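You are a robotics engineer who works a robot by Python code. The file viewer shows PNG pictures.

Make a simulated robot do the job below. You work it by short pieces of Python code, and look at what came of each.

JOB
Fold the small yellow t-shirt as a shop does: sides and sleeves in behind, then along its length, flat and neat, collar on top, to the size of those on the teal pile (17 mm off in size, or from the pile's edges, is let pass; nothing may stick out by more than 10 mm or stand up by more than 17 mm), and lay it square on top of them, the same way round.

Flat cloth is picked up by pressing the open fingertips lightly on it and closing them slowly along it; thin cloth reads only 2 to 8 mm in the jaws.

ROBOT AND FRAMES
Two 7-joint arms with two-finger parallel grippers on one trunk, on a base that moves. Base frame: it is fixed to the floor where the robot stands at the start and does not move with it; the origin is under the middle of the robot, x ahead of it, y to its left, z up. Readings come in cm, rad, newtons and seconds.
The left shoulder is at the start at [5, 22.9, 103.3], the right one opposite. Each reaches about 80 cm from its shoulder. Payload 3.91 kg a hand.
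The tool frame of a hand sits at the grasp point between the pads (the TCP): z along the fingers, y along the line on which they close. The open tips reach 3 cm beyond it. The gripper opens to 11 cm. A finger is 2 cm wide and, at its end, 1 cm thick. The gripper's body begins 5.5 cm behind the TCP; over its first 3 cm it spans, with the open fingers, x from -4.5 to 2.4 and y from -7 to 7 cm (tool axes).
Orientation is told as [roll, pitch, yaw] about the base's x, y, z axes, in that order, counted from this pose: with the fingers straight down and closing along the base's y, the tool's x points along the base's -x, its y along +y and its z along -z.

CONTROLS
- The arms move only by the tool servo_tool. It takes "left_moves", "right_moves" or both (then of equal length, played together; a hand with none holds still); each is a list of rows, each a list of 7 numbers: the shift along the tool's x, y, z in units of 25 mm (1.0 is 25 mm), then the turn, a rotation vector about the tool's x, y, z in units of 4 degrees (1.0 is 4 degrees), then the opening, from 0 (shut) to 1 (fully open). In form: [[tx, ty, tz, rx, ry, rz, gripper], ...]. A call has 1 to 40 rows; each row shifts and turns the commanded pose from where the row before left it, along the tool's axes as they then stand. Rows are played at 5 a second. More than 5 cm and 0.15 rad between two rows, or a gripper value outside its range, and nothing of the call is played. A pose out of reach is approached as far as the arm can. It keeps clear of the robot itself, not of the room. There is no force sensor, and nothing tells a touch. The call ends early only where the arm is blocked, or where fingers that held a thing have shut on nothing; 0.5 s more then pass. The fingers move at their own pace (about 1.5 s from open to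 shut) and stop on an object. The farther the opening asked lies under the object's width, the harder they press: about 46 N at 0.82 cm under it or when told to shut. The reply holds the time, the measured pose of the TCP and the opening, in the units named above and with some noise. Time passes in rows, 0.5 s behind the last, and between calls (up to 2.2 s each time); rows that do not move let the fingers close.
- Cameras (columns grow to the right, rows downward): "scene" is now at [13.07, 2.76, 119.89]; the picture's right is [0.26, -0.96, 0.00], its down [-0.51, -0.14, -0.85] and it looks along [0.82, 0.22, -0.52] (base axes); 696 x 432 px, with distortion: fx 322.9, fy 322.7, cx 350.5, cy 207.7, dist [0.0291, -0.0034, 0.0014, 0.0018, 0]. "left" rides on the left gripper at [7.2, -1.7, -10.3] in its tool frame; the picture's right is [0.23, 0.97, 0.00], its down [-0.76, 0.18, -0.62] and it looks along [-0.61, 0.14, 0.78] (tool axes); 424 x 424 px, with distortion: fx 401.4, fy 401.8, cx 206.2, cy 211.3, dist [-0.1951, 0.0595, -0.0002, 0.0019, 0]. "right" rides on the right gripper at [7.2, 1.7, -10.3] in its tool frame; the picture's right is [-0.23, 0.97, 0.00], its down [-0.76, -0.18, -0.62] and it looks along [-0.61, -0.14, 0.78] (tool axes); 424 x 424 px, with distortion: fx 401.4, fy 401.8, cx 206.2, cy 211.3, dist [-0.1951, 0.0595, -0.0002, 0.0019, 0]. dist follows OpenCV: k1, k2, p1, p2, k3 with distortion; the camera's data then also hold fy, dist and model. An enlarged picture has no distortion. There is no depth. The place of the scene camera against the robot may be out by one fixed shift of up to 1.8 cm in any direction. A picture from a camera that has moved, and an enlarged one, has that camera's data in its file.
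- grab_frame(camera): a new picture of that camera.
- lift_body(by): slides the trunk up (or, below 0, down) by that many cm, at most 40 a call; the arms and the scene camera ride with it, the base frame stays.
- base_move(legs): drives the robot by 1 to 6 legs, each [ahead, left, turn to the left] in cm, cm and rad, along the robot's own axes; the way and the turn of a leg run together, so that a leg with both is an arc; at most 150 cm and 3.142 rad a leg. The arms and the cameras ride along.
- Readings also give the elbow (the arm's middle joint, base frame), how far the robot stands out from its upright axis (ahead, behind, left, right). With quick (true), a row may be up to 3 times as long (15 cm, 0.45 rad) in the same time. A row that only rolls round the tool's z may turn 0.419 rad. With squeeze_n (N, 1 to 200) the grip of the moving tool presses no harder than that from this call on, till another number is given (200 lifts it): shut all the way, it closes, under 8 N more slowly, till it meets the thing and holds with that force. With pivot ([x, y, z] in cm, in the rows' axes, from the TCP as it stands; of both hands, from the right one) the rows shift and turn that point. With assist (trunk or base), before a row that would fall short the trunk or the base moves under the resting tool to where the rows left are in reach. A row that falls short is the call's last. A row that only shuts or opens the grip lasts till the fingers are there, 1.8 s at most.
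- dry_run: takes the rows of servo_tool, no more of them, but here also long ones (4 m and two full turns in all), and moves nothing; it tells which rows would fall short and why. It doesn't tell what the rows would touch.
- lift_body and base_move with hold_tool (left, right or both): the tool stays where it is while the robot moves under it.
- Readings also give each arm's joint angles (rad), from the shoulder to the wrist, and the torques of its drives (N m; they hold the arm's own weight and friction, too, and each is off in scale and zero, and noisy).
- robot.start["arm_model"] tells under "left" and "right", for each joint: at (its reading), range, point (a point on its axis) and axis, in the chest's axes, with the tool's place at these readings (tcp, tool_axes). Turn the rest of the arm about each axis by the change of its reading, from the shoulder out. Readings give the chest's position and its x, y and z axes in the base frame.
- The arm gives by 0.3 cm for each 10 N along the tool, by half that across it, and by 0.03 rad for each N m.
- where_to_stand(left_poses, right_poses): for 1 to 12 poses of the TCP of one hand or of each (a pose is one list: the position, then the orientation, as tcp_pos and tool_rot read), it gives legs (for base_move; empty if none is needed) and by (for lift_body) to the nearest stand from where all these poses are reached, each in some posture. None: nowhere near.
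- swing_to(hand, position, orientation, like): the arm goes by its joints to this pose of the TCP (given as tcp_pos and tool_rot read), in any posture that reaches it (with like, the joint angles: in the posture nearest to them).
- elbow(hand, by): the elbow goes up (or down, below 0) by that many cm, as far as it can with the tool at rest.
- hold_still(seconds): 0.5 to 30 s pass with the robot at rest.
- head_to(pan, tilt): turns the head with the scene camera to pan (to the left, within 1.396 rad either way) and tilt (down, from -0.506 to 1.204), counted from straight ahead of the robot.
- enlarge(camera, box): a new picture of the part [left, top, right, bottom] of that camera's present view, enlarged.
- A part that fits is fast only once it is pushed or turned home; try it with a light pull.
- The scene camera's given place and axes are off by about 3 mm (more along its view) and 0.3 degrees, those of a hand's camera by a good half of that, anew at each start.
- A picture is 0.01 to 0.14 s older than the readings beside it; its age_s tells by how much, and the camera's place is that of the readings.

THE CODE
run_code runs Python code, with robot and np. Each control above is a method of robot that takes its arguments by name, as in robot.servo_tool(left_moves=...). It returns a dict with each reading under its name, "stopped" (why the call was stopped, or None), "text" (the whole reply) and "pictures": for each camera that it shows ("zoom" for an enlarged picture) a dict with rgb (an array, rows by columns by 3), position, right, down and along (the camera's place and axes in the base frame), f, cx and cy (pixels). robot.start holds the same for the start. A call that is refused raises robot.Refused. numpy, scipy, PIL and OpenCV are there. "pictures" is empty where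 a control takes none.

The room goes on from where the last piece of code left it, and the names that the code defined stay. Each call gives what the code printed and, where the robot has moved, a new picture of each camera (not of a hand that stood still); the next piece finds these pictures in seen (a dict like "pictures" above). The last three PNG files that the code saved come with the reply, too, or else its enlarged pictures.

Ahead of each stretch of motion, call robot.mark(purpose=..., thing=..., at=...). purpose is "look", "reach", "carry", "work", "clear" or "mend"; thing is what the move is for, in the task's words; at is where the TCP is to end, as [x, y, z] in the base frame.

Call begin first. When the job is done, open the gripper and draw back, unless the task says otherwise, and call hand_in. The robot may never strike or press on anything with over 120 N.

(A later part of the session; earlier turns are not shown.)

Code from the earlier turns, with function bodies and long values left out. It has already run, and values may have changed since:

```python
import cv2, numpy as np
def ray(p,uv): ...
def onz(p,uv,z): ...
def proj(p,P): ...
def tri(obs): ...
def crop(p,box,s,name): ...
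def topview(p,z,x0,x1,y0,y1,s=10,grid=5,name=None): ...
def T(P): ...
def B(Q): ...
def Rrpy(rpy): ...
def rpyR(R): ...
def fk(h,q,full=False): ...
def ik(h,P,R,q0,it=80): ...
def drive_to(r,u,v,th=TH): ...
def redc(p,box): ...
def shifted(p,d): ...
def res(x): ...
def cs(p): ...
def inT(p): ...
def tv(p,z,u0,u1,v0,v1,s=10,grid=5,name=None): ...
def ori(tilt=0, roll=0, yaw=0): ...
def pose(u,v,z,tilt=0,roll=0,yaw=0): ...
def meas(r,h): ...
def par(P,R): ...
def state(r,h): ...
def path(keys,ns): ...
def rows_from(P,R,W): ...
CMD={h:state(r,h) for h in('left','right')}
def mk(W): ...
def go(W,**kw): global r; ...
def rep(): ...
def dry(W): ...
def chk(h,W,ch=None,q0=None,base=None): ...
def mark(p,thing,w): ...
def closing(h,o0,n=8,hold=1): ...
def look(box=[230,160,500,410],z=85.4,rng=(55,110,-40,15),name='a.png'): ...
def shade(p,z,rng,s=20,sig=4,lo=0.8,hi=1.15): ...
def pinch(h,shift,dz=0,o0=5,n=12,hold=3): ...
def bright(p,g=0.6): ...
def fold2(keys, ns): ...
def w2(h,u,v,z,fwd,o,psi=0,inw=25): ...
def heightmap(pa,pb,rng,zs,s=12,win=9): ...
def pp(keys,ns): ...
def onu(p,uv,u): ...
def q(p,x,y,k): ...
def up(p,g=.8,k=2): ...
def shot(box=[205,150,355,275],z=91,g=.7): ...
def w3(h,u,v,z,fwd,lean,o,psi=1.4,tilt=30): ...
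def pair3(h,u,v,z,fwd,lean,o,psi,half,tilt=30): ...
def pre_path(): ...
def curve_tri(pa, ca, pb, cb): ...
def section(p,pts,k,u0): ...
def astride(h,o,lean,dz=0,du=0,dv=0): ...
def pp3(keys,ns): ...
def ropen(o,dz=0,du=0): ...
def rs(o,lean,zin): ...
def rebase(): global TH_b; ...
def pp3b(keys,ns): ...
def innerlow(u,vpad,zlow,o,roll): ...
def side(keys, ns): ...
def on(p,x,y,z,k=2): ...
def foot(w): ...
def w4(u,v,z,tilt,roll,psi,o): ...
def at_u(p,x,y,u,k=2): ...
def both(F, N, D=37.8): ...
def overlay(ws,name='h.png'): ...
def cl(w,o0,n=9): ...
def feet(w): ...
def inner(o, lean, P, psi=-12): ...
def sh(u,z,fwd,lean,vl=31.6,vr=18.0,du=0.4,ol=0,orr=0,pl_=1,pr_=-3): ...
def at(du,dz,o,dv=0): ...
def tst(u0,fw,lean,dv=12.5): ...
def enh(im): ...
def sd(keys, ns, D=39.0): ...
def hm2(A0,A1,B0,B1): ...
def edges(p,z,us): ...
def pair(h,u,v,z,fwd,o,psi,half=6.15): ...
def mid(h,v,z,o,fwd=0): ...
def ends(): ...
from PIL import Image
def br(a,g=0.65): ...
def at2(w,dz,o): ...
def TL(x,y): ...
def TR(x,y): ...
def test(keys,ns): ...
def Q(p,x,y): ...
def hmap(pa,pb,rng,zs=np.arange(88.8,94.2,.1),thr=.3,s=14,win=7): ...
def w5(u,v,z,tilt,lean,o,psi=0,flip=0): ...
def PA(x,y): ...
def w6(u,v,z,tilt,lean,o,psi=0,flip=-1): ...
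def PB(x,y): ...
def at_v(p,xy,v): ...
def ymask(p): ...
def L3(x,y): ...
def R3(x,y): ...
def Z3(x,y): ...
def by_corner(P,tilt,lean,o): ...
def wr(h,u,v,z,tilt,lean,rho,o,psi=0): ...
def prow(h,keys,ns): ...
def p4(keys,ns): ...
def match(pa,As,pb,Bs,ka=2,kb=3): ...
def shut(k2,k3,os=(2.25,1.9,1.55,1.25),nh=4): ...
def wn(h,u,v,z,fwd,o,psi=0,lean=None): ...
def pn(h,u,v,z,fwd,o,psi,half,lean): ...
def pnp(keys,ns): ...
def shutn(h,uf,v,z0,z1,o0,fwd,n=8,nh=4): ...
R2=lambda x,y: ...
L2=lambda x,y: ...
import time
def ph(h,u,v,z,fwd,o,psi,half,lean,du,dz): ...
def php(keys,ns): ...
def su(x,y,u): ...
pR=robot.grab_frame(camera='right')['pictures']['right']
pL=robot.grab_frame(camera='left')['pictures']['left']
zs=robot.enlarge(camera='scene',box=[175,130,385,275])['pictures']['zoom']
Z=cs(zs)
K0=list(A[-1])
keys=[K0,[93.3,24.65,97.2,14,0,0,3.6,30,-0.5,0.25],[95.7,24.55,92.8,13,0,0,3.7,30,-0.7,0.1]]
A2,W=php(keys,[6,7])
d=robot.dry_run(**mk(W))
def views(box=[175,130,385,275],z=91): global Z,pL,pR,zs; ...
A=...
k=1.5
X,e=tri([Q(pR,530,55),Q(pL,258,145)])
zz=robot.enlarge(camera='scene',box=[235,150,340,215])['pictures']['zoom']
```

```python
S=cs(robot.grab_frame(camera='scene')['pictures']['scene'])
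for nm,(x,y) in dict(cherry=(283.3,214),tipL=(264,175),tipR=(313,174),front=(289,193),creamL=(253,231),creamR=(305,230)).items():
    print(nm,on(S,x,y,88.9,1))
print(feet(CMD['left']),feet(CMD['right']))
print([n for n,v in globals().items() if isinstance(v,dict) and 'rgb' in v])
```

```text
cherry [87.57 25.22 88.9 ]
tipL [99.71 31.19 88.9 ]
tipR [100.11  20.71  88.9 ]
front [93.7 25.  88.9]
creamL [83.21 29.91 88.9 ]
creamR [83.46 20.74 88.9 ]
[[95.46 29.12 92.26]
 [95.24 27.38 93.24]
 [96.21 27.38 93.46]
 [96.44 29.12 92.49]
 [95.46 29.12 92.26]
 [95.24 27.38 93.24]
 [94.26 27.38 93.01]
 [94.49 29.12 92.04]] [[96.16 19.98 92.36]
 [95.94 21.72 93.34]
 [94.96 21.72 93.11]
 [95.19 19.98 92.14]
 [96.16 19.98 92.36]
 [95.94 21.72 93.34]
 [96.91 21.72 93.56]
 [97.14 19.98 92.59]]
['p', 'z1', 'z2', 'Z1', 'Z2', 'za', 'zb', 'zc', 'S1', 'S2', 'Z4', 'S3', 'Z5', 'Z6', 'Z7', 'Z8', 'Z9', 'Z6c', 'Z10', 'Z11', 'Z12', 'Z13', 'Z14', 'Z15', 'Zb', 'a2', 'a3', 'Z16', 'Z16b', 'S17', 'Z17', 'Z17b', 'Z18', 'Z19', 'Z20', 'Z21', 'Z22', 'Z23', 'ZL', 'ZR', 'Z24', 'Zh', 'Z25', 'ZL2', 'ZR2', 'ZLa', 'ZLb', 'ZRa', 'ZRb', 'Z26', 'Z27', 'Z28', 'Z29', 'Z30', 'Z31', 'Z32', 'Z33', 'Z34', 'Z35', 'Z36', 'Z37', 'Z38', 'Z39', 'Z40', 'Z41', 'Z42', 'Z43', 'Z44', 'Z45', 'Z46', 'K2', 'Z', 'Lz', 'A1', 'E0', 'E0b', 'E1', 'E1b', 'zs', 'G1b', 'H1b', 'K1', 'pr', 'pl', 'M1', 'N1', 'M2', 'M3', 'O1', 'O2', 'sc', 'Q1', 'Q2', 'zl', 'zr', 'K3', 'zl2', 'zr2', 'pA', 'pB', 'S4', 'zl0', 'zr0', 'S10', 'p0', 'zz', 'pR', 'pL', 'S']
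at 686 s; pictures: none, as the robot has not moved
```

```python
def wnear(h,un,v,zn,fwd,o,lean=30,psi=0):
    f=np.radians(fwd);a=np.radians(psi)
    return w2(h,un+o/2*np.cos(f)*np.cos(a),v+o/2*np.cos(f)*np.sin(a),zn+o/2*np.sin(f),fwd,o,psi,lean)
KL=[[95.12,28.25,92.7,13,0.48],[95.15,28.25,92.65,15,2.0],[95.3,28.25,92.6,22,6.8]]
KR=[[95.87,20.85,92.8,13,0.37],[95.9,20.8,92.7,15,2.0],[96.0,20.75,92.55,22,6.8]]
AL=path(KL,[2,7]);AR=path(KR,[2,7])
W={'left':np.array([wnear('left',*a) for a in AL]),'right':np.array([wnear('right',*a) for a in AR])}
print(W['left'][[0,-1]],feet(W['left'][-1]))
d=robot.dry_run(**mk(W));print(d['text'][:300])
if 'every row is in reach' in d['text']:
    mark('clear','small yellow t-shirt (let the collar fall flat)',W['right'][-1])
    go(W);views([215,140,360,240])
```

```text
[[ 95.64  28.25  92.8   11.88 -30.73  83.02   1.06]
 [ 98.45  28.25  93.87  18.93 -31.91  78.58   6.8 ]] [[101.79  29.12  94.68]
 [101.42  27.38  95.61]
 [102.34  27.38  95.99]
 [102.72  29.12  95.06]
 [ 95.49  29.12  92.14]
 [ 95.11  27.38  93.06]
 [ 94.19  27.38  92.69]
 [ 94.56  29.12  91.76]]
every row is in reach
t 688.6 stopped None
left [ 98.37  28.26  93.86  18.85 -32.08  78.56   6.66] dev [-0.08  0.01 -0.01 -0.08 -0.17 -0.02] tq [15.94  1.28  4.12  2.96  0.37 -0.38  0.09]
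right [ 99.02  20.72  94.03  18.76  31.98 -78.33   6.87] dev [-0.13 -0.03  0.21 -0.17  0.07  0.24] tq [18.67 -1.25  3.12  3.5   0.12 -0.46  0.11]
at 689 s; pictures: scene, right, left, a.png, b.png, c.png
```

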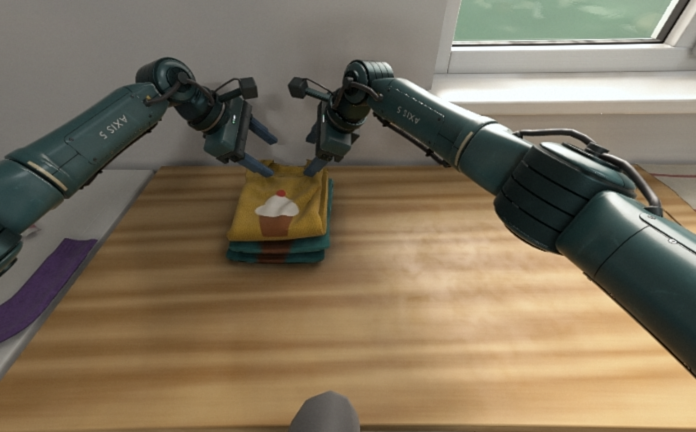

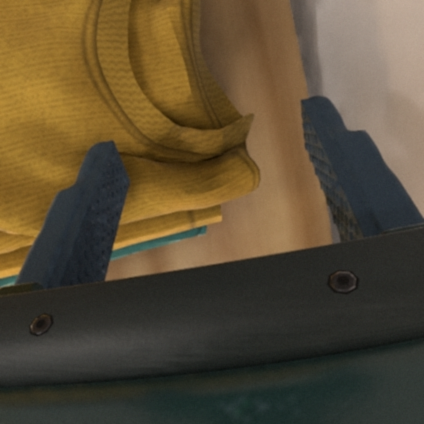

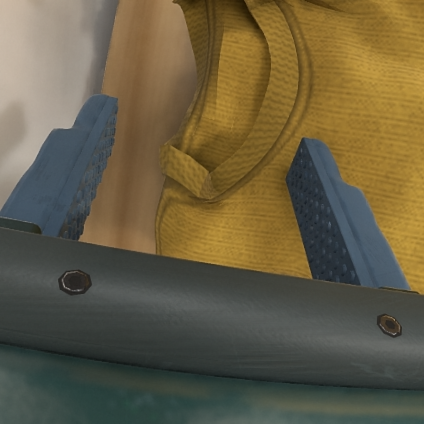

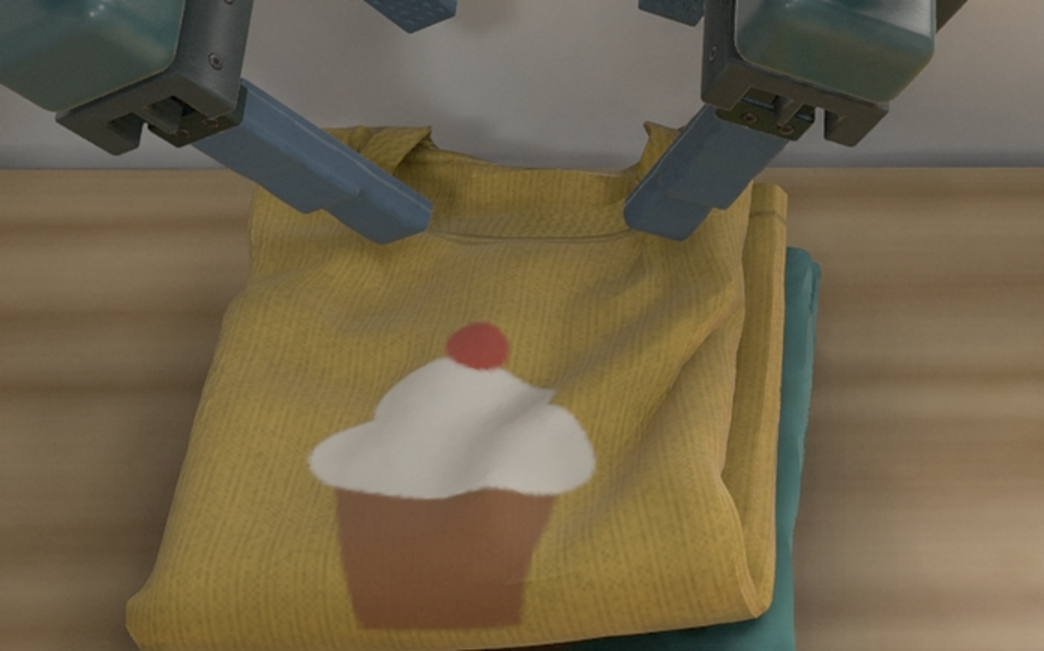

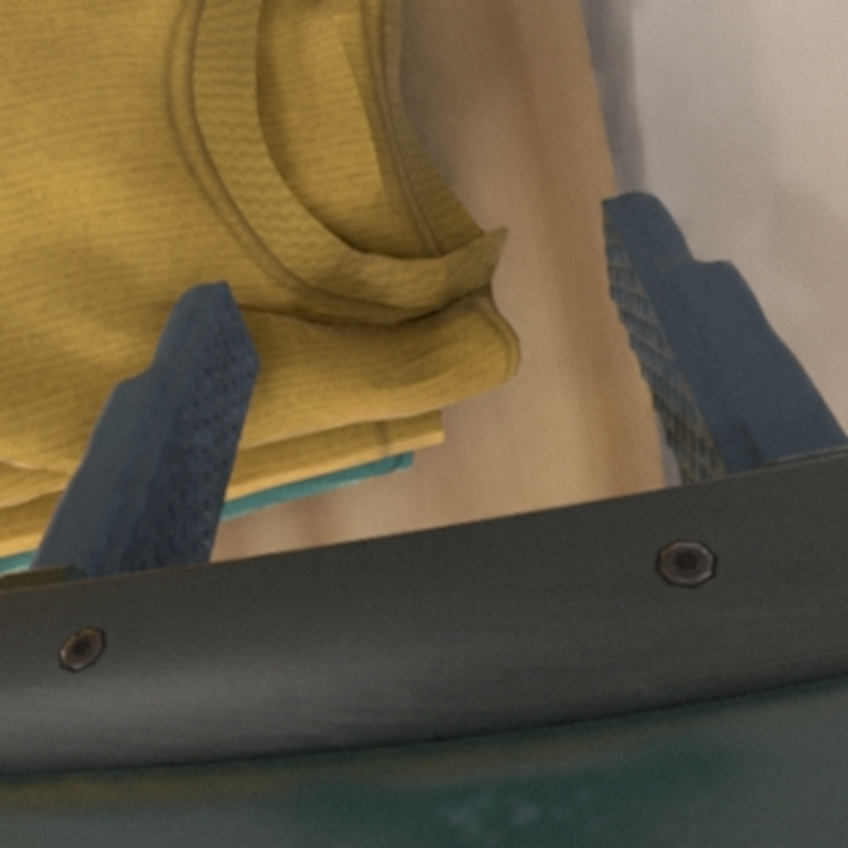

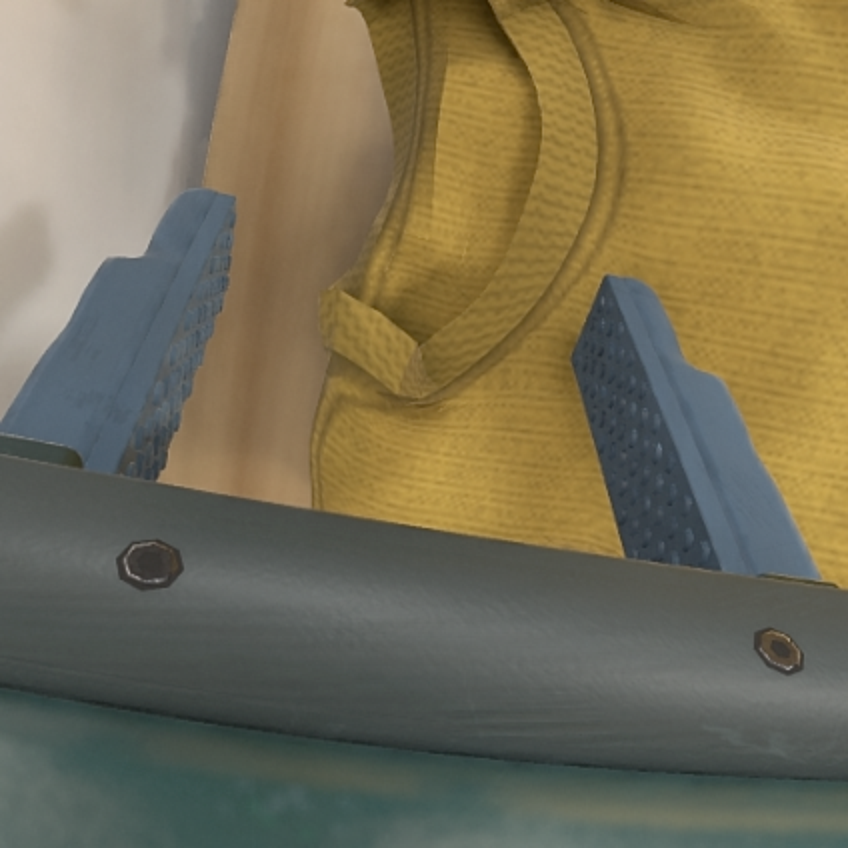

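```python
k=1.5;print(zs['rgb'].shape)
for nm,obs in[('tipR',[q(Z,646,121,k),Q(pR,505,229)]),('tipR3',[q(Z,646,121,k),Q(pR,505,229),Q(pL,347,3)]),('tipL',[q(Z,432,126,k),Q(pL,328,289)]),('kinkL',[q(Z,398,170,k),Q(pL,422,345)]),('hemR',[q(Z,787,192,k),Q(pR,443,440)])]:
    X,e=tri(obs);print(nm,T(X),np.round(e,1))
tv(pR,91.5,88,106,12,36,40,1,'a.png');tv(pL,91.5,88,106,14,38,40,1,'b.png')
```

```text
(434, 696, 3)
tipR [102.22  21.96  91.45] [1.7 1.9]
tipR3 [102.04  21.95  91.55] [1.4 3.6 3.2]
tipL [100.58  28.6   92.37] [1.9 2.2]
kinkL [98.36 29.34 92.2 ] [1.3 1.5]
hemR [100.2   17.28  90.07] [1.3 1.3]
at 689 s; pictures: a.png, b.png
```

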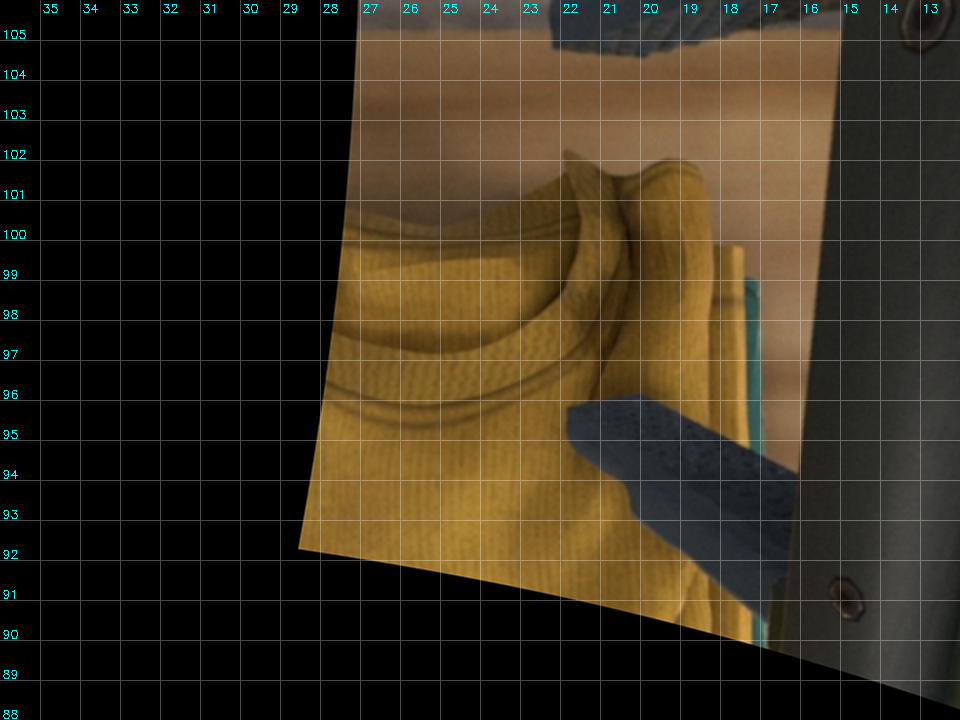

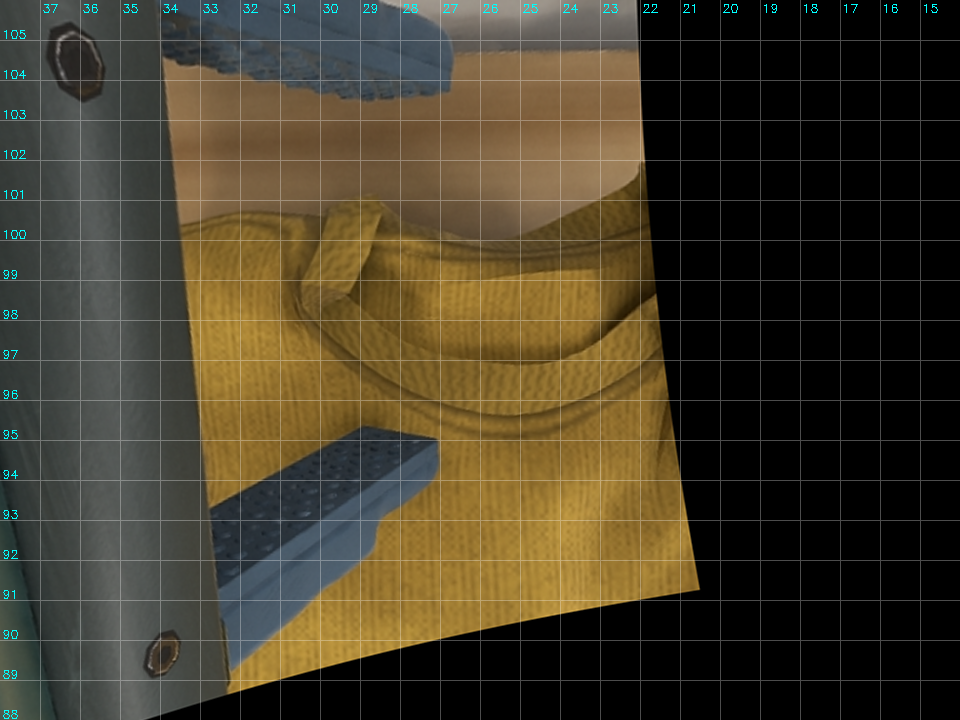

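```python
K0=[(CMD['left'][0]+CMD['right'][0])/2,24.5,93.85,22,6.8,0,3.75,30,CMD['left'][0]-CMD['right'][0],0]
keys=[K0,[97.5,24.7,97.5,19,7.5,0,4.3,30,-0.4,0],[90,25,103,6,10.5,0,5.5,30,0,0]]
A,W=php(keys,[4,8])
d=robot.dry_run(**mk(W));print(d['text'][:300])
if 'every row is in reach' in d['text']:
    mark('clear','small yellow t-shirt',W['right'][-1])
    go(W);views([205,152,385,264])
```

```text
every row is in reach
t 691.5 stopped None
left [ 89.9   30.46 102.97   5.22 -30.21  87.12  10.54] dev [-0.1  -0.04 -0.03  0.02 -0.08  0.13] tq [15.87  0.43  4.67  1.71  0.45 -0.2   0.01]
right [ 89.82  19.45 103.14   5.31  30.11 -87.06  10.54] dev [-0.18 -0.05  0.14  0.11 -0.03 -0.07] tq [17.05 -0.78  4.63  2.59  0.19 -0.47  0.05]
at 691 s; pictures: scene, right, left, a.png, b.png, c.png
```

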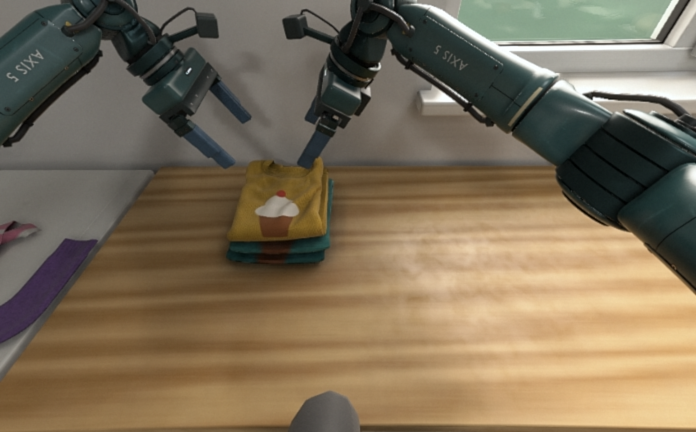

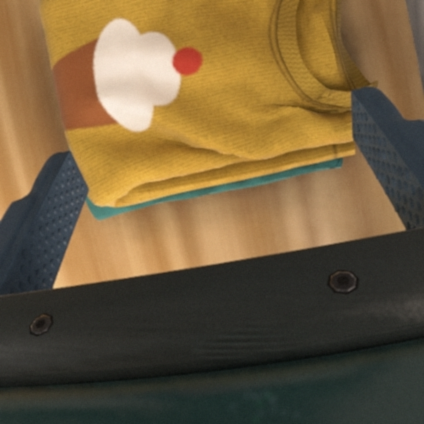

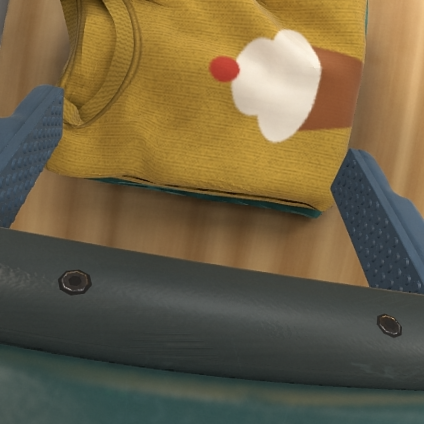

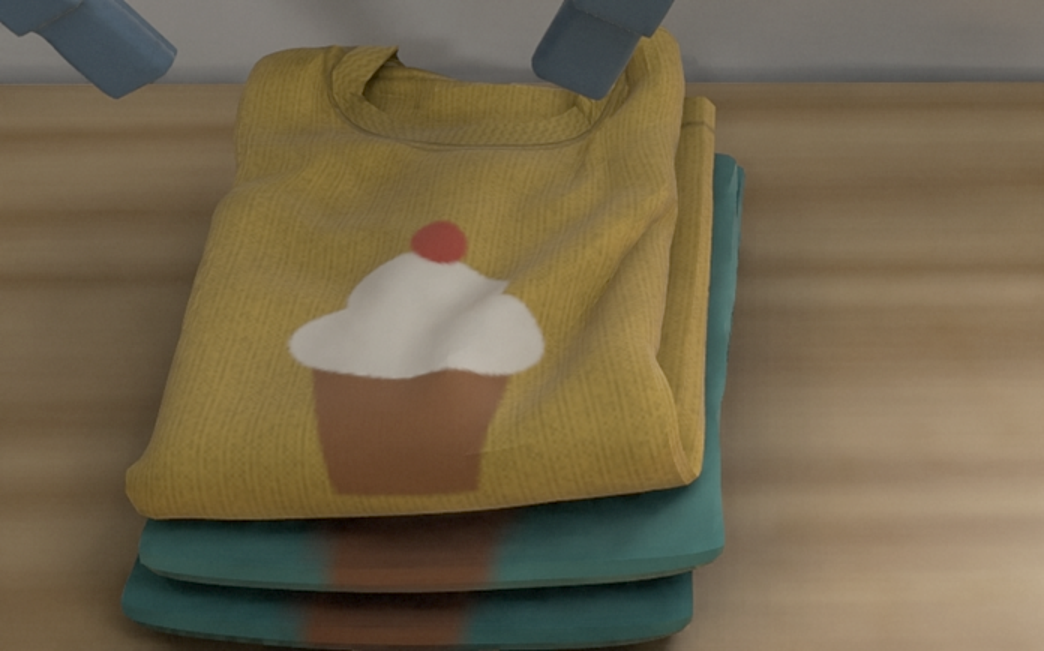

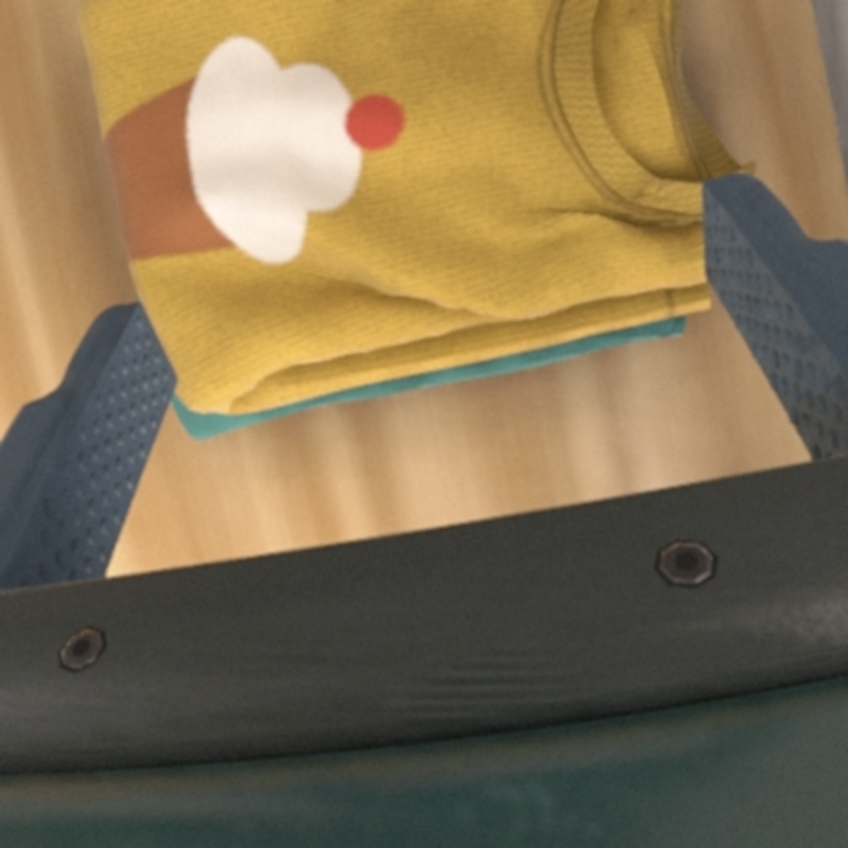

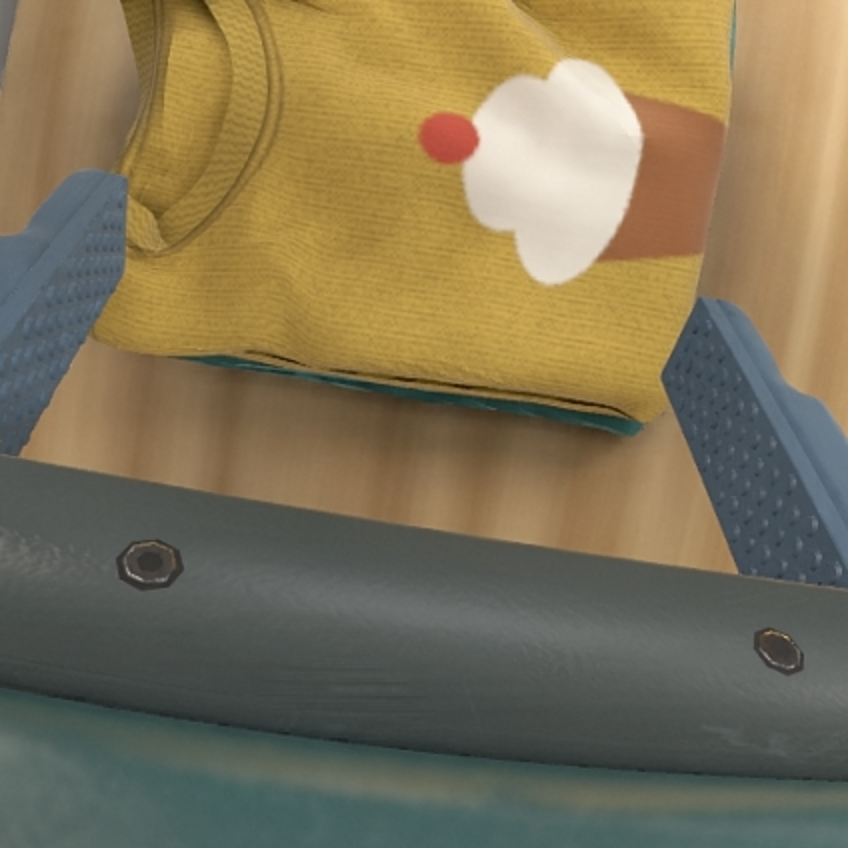

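```python
zr=robot.enlarge(camera='right',box=[20,0,400,240])['pictures']['zoom']
zl=robot.enlarge(camera='left',box=[20,0,400,240])['pictures']['zoom']
print(zr['rgb'].shape,T(zr['position']),T(zl['position']))
tv(pR,91,76,104,12,36,36,1,'a.png');tv(pL,91,76,104,14,38,36,1,'b.png')
k=1.5
for nm,obs in[('cherry',[q(Z,439,242,k),Q(pR,375,122),Q(pL,449,138)]),
 ('notchR',[q(Z,503,292,k),Q(pR,307,211),Q(pL,548,78)]),('notchL',[q(Z,346,308,k),Q(pR,279,68),Q(pL,516,232)]),
 ('cupR',[q(Z,508,375,k),Q(pR,237,248),Q(pL,627,96)]),('cupL',[q(Z,314,369,k),Q(pR,195,77),Q(pL,596,261)])]:
    X,e=tri(obs);X2,e2=tri(obs[1:]);X3,e3=tri(obs[:2]);X4,_=tri([obs[0],obs[2]]);print(nm,T(X),np.round(e,1),T(X2),np.round(e2,1),T(X3),T(X4))
```

```text
(424, 424, 3) [ 89.97  19.16 118.41] [ 89.96  30.85 118.2 ]
cherry [89.65 25.36 92.35] [3.7 1.3 2.8] [89.7  25.27 92.78] [0.7 0.7] [89.73 25.48 92.17] [89.58 25.34 92.39]
notchR [86.97 22.93 92.65] [4.3 1.6 3.6] [87.09 22.9  93.28] [0.6 0.6] [87.03 23.07 92.45] [86.9  22.9  92.68]
notchL [86.92 27.84 91.99] [4.  1.7 3.3] [87.03 27.7  92.62] [0.7 0.8] [86.99 28.01 91.8 ] [86.84 27.8  92.02]
cupR [84.25 22.51 91.68] [4.5 2.3 2.5] [84.32 22.43 91.88] [1.7 1.7] [84.34 22.6  91.5 ] [84.13 22.53 91.79]
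cupL [84.14 28.22 92.04] [4.7 1.4 3.5] [84.32 28.06 92.67] [0.5 0.5] [84.18 28.39 91.88] [84.08 28.19 92.07]
at 691 s; pictures: a.png, b.png
```

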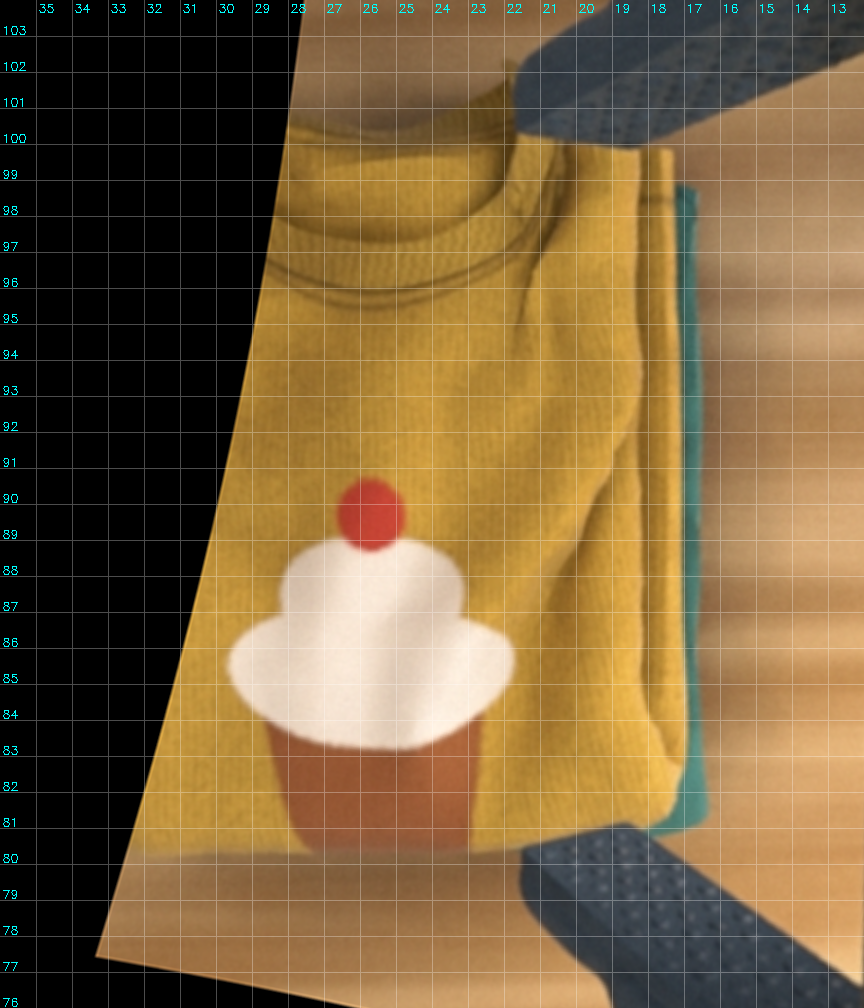

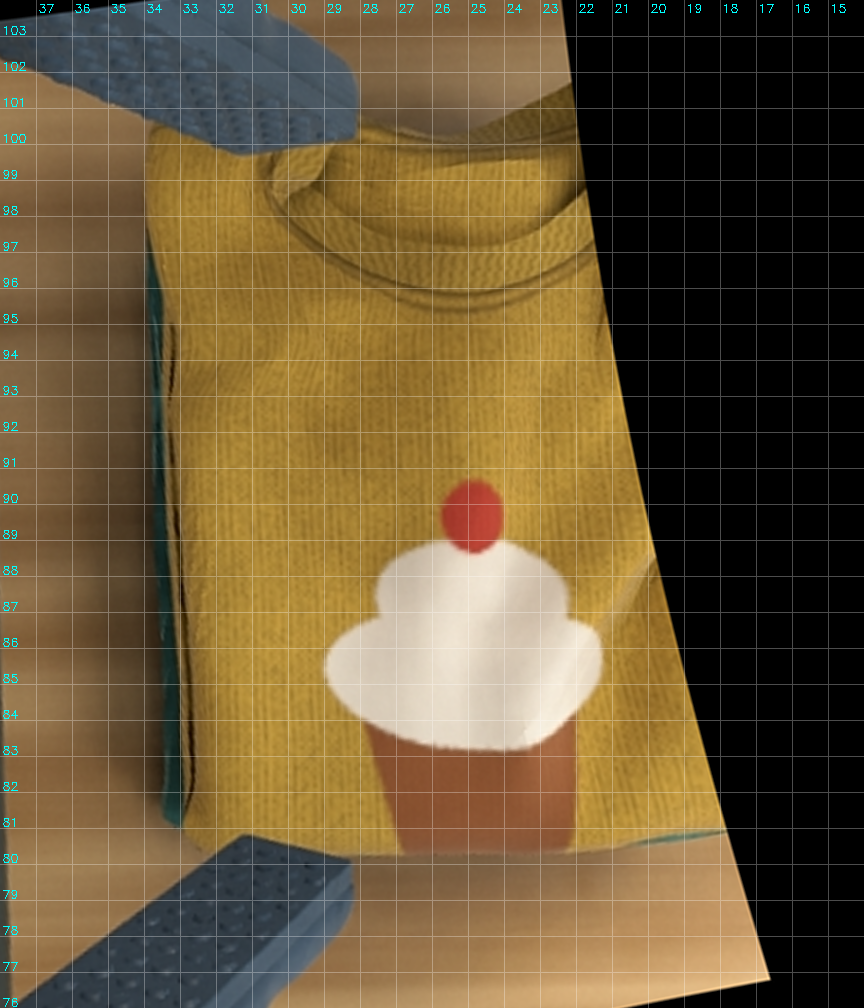

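```python
import cv2
from scipy import ndimage as ndi
def tiles(cam,boxes): return [robot.enlarge(camera=cam,box=b)['pictures']['zoom'] for b in boxes]
TR=tiles('right',[[x,y,x+150,y+150] for x in(30,140,250) for y in(0,80)])
TL=tiles('left',[[x,y,x+150,y+150] for x in(30,140,230) for y in(0,80)])
TS=[cs(p) for p in tiles('scene',[[222,152,338,224],[218,180,334,252]])]
Image.fromarray(up(TR[3])).save('a.png');Image.fromarray(bright(TS[0],.7)).resize((1392,868),Image.BICUBIC).save('b.png')
```

```text
at 691 s; pictures: a.png, b.png
```

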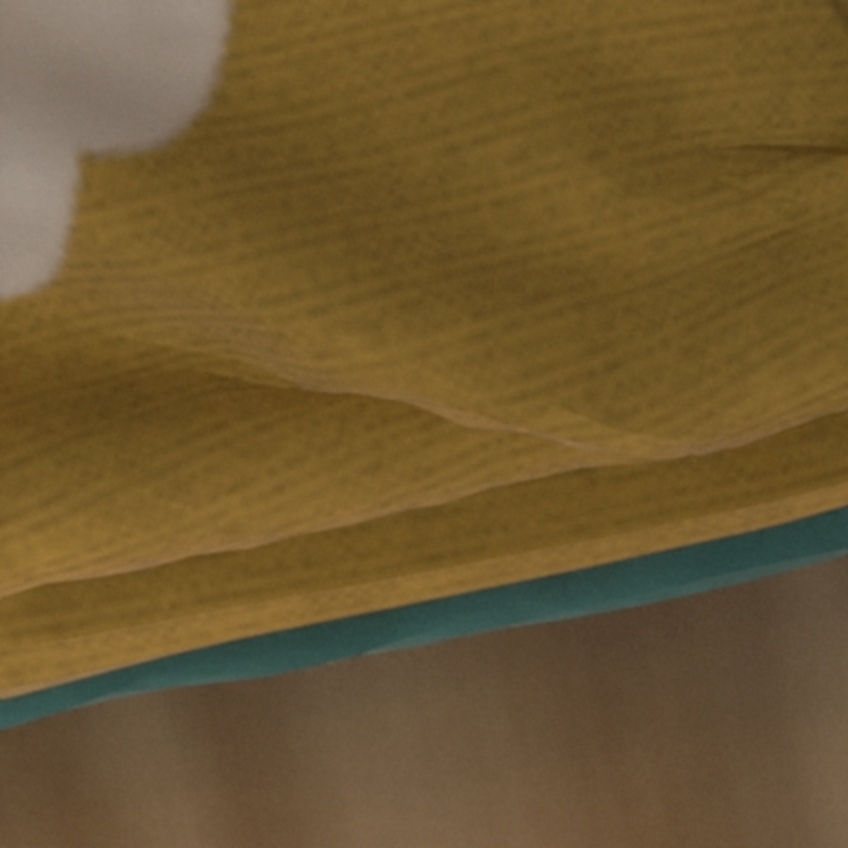

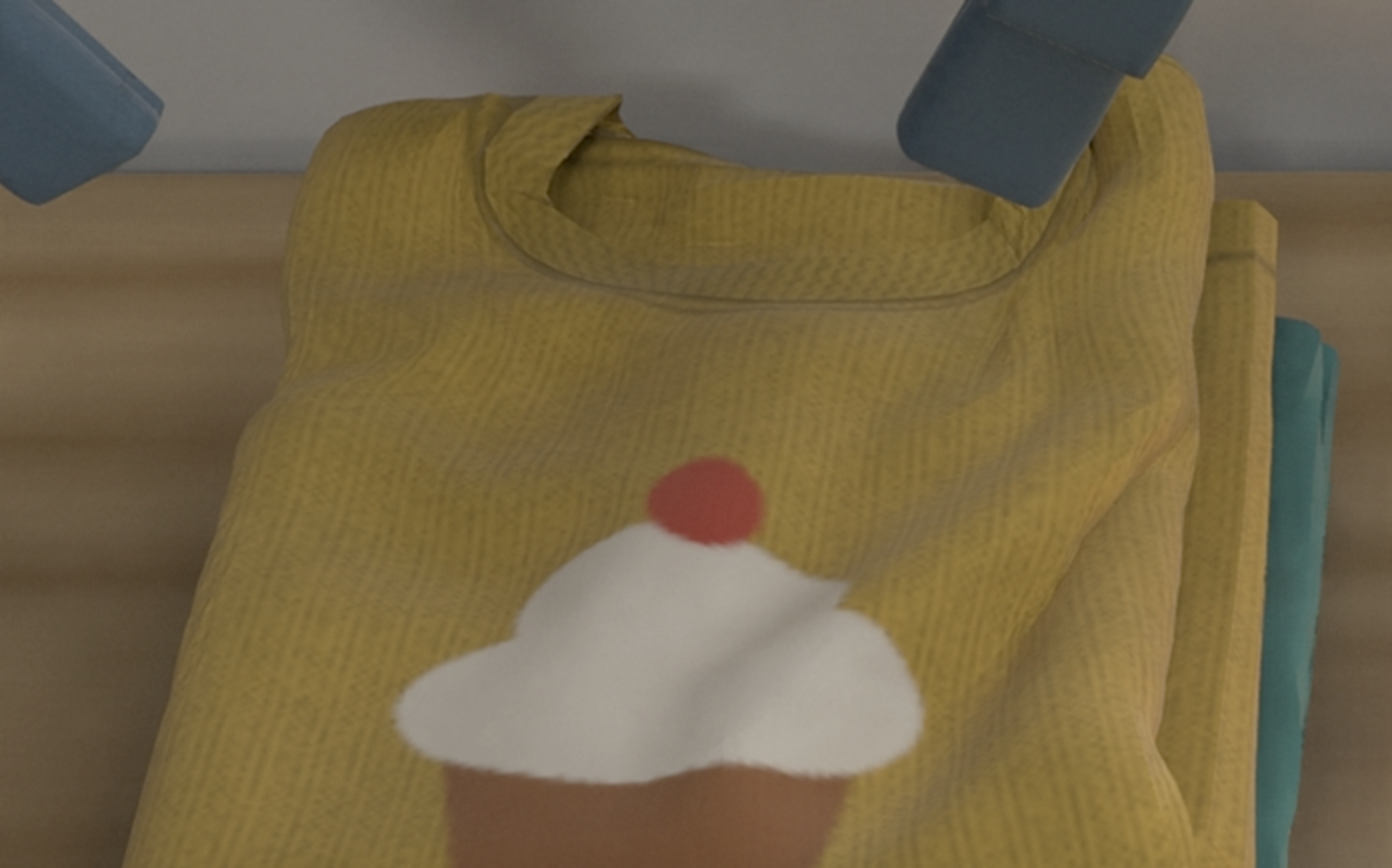

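```python
def warp(ps,z,U,V,dv=0,du=0):
    out=np.zeros(U.shape,np.float32);wt=np.zeros(U.shape,np.float32)
    for p in ps:
        t=inT(p);P=np.stack([U+du-t['position'][0],V+dv-t['position'][1],np.zeros_like(U)+z-t['position'][2]],-1)
        d=P@t['along'];x=(p['f']*(P@t['right'])/d+p['cx']).astype(np.float32);y=(p.get('fy',p['f'])*(P@t['down'])/d+p['cy']).astype(np.float32)
        if 'hp' not in p:
            g=np.log(p['rgb'].astype(np.float32)[...,:2].mean(2)+5);p['hp']=g
        H,Wd=p['hp'].shape
        w=np.clip(np.minimum(np.minimum(x,Wd-1-x),np.minimum(y,H-1-y))/20,0,1)
        im=cv2.remap(p['hp'],x,y,cv2.INTER_LINEAR,borderMode=cv2.BORDER_REPLICATE)
        im=cv2.GaussianBlur(im,(0,0),0.9)-cv2.GaussianBlur(im,(0,0),3.5)
        im=im-0.8*cv2.GaussianBlur(im,(1,0),0.01,sigmaY=8)
        im=im/np.sqrt(cv2.GaussianBlur(im*im,(0,0),6)+1e-6)
        out+=w*im;wt+=w
    return np.where(wt>0.05,out/np.maximum(wt,1e-3),0).astype(np.float32)
S_=20
U,V=np.meshgrid(np.arange(103,79,-1/S_),np.arange(35,16,-1/S_),indexing='ij')
ZS=np.arange(89.6,94.6,0.06)
def sweep(A_,B_,dv=0,du=0,sg=9):
    return np.array([cv2.GaussianBlur(warp(A_,z,U,V)*warp(B_,z,U,V,dv,du),(0,0),sg) for z in ZS])
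t0=time.time()
for dv in(-0.3,-0.2,-0.1,0,0.1,0.2,0.3):
    C=sweep(TR,TS,dv);print(dv,C.max(0)[60:420,160:320].mean(),time.time()-t0)
    if time.time()-t0>50:break
```

```text
-0.3 0.2170253 4.824870824813843
-0.2 0.2192846 9.637607097625732
-0.1 0.23071215 14.69618010520935
0 0.22643466 19.76722502708435
0.1 0.30340493 24.62959098815918
0.2 0.28756785 29.53771948814392
0.3 0.22897993 34.65924263000488
at 691 s; pictures: none, as the robot has not moved
```

```python
def hmap(C,name,thr=0.25,lo=90,hi=94):
    H=ZS[C.argmax(0)];M=C.max(0)
    im=cv2.applyColorMap(np.clip((H-lo)/(hi-lo)*255,0,255).astype(np.uint8),cv2.COLORMAP_JET)[...,::-1].copy()
    im[M<thr]=40
    im=cv2.resize(im,None,fx=2,fy=2,interpolation=cv2.INTER_NEAREST)
    for u in np.arange(80,103,1.5):
        for v in np.arange(17,35,1.5):
            i=int((103-u)*S_);j=int((35-v)*S_)
            if M[i,j]>thr: cv2.putText(im,'%.1f'%H[i,j],(2*j-18,2*i+4),cv2.FONT_HERSHEY_SIMPLEX,0.45,(0,0,0),1,cv2.LINE_AA)
    for u in range(80,103,2):cv2.putText(im,str(u),(2,int((103-u)*S_*2)+4),cv2.FONT_HERSHEY_SIMPLEX,0.45,(255,255,255),1)
    for v in range(18,35,2):cv2.putText(im,str(v),(int((35-v)*S_*2)-8,12),cv2.FONT_HERSHEY_SIMPLEX,0.45,(255,255,255),1)
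    Image.fromarray(im).save(name);return H,M
C=sweep(TR,TS,0.145);H1,M1_=hmap(C,'a.png',0.3)
best=[]
for dv in(-0.15,-0.08,0,0.08,0.15):
    C2=sweep(TL,TS,dv);best.append((C2.max(0)[60:420,60:240].mean(),dv,C2));print(dv,best[-1][0])
H2,M2_=hmap(max(best,key=lambda a:a[0])[2],'b.png',0.3)
```

```text
-0.15 0.20578969
-0.08 0.21462318
0 0.21438114
0.08 0.2094245
0.15 0.21949627
at 691 s; pictures: a.png, b.png
```

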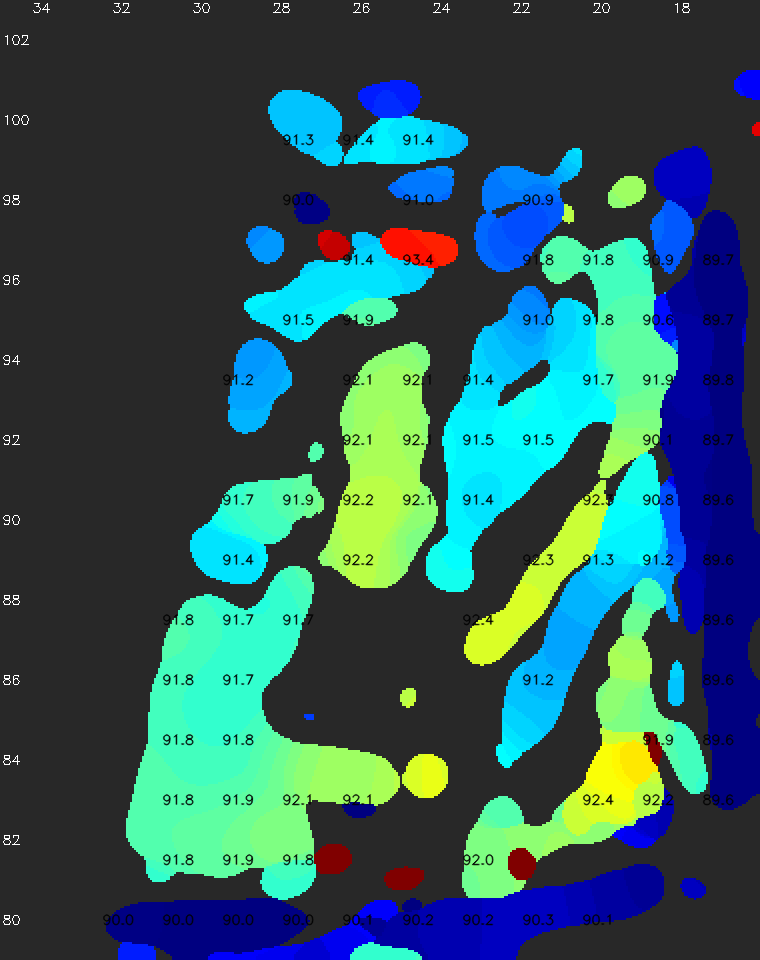

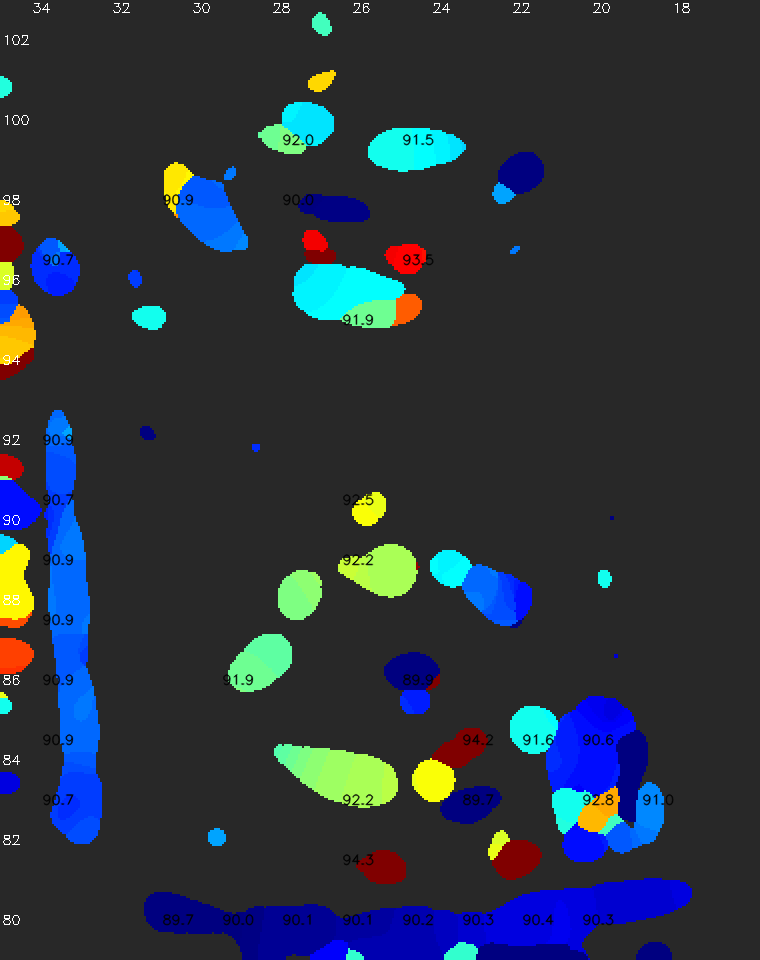

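```python
print(at_u(Z,665,28,101.6,1.5),at_u(Z,300,48,100.4,1.5))
keys=[[90,19.5,103,6,10.5,30],[91.6,20.8,95,3,9,22],[91.9,21.0,91.05,2,8.6,20],[91.9,20.9,91.03,2,8.6,20],[91.9,19.9,91.05,2,8.6,20]]
A=path(keys,[5,6,1,5])
Wr=np.array([wn('right',a[0],a[1],a[2],a[3],a[4],0,a[5]) for a in A])
print(feet(Wr[10]))
d=robot.dry_run(**mk({'right':Wr}));print(d['text'][:300])
if 'every row is in reach' in d['text']:
    mark('work','small yellow t-shirt (smooth the top flat)',Wr[-1])
    go({'right':Wr});views([205,152,385,264])
```

```text
[101.6   19.13  92.42] [100.4   32.2   92.33]
[[87.61 20.06 90.56]
 [87.59 21.94 91.24]
 [86.59 21.94 91.21]
 [86.62 20.06 90.52]
 [96.21 20.06 90.86]
 [96.19 21.94 91.54]
 [97.18 21.94 91.58]
 [97.21 20.06 90.89]]
every row is in reach
t 695.0 stopped None
left [ 89.91  30.44 102.96   5.22 -30.22  87.02  10.54] dev [-0.09 -0.06 -0.04  0.02 -0.09  0.03] tq [15.31  0.65  4.63  1.84  0.41 -0.25  0.02]
right [ 91.77  19.91  91.21   1.79  20.26 -89.1    8.64] dev [-0.13  0.01  0.16 -0.09  0.24  0.22] tq [17.6  -1.17  3.    3.13  0.21 -0.13  0.04]
at 695 s; pictures: scene, right, a.png, b.png, c.png
```

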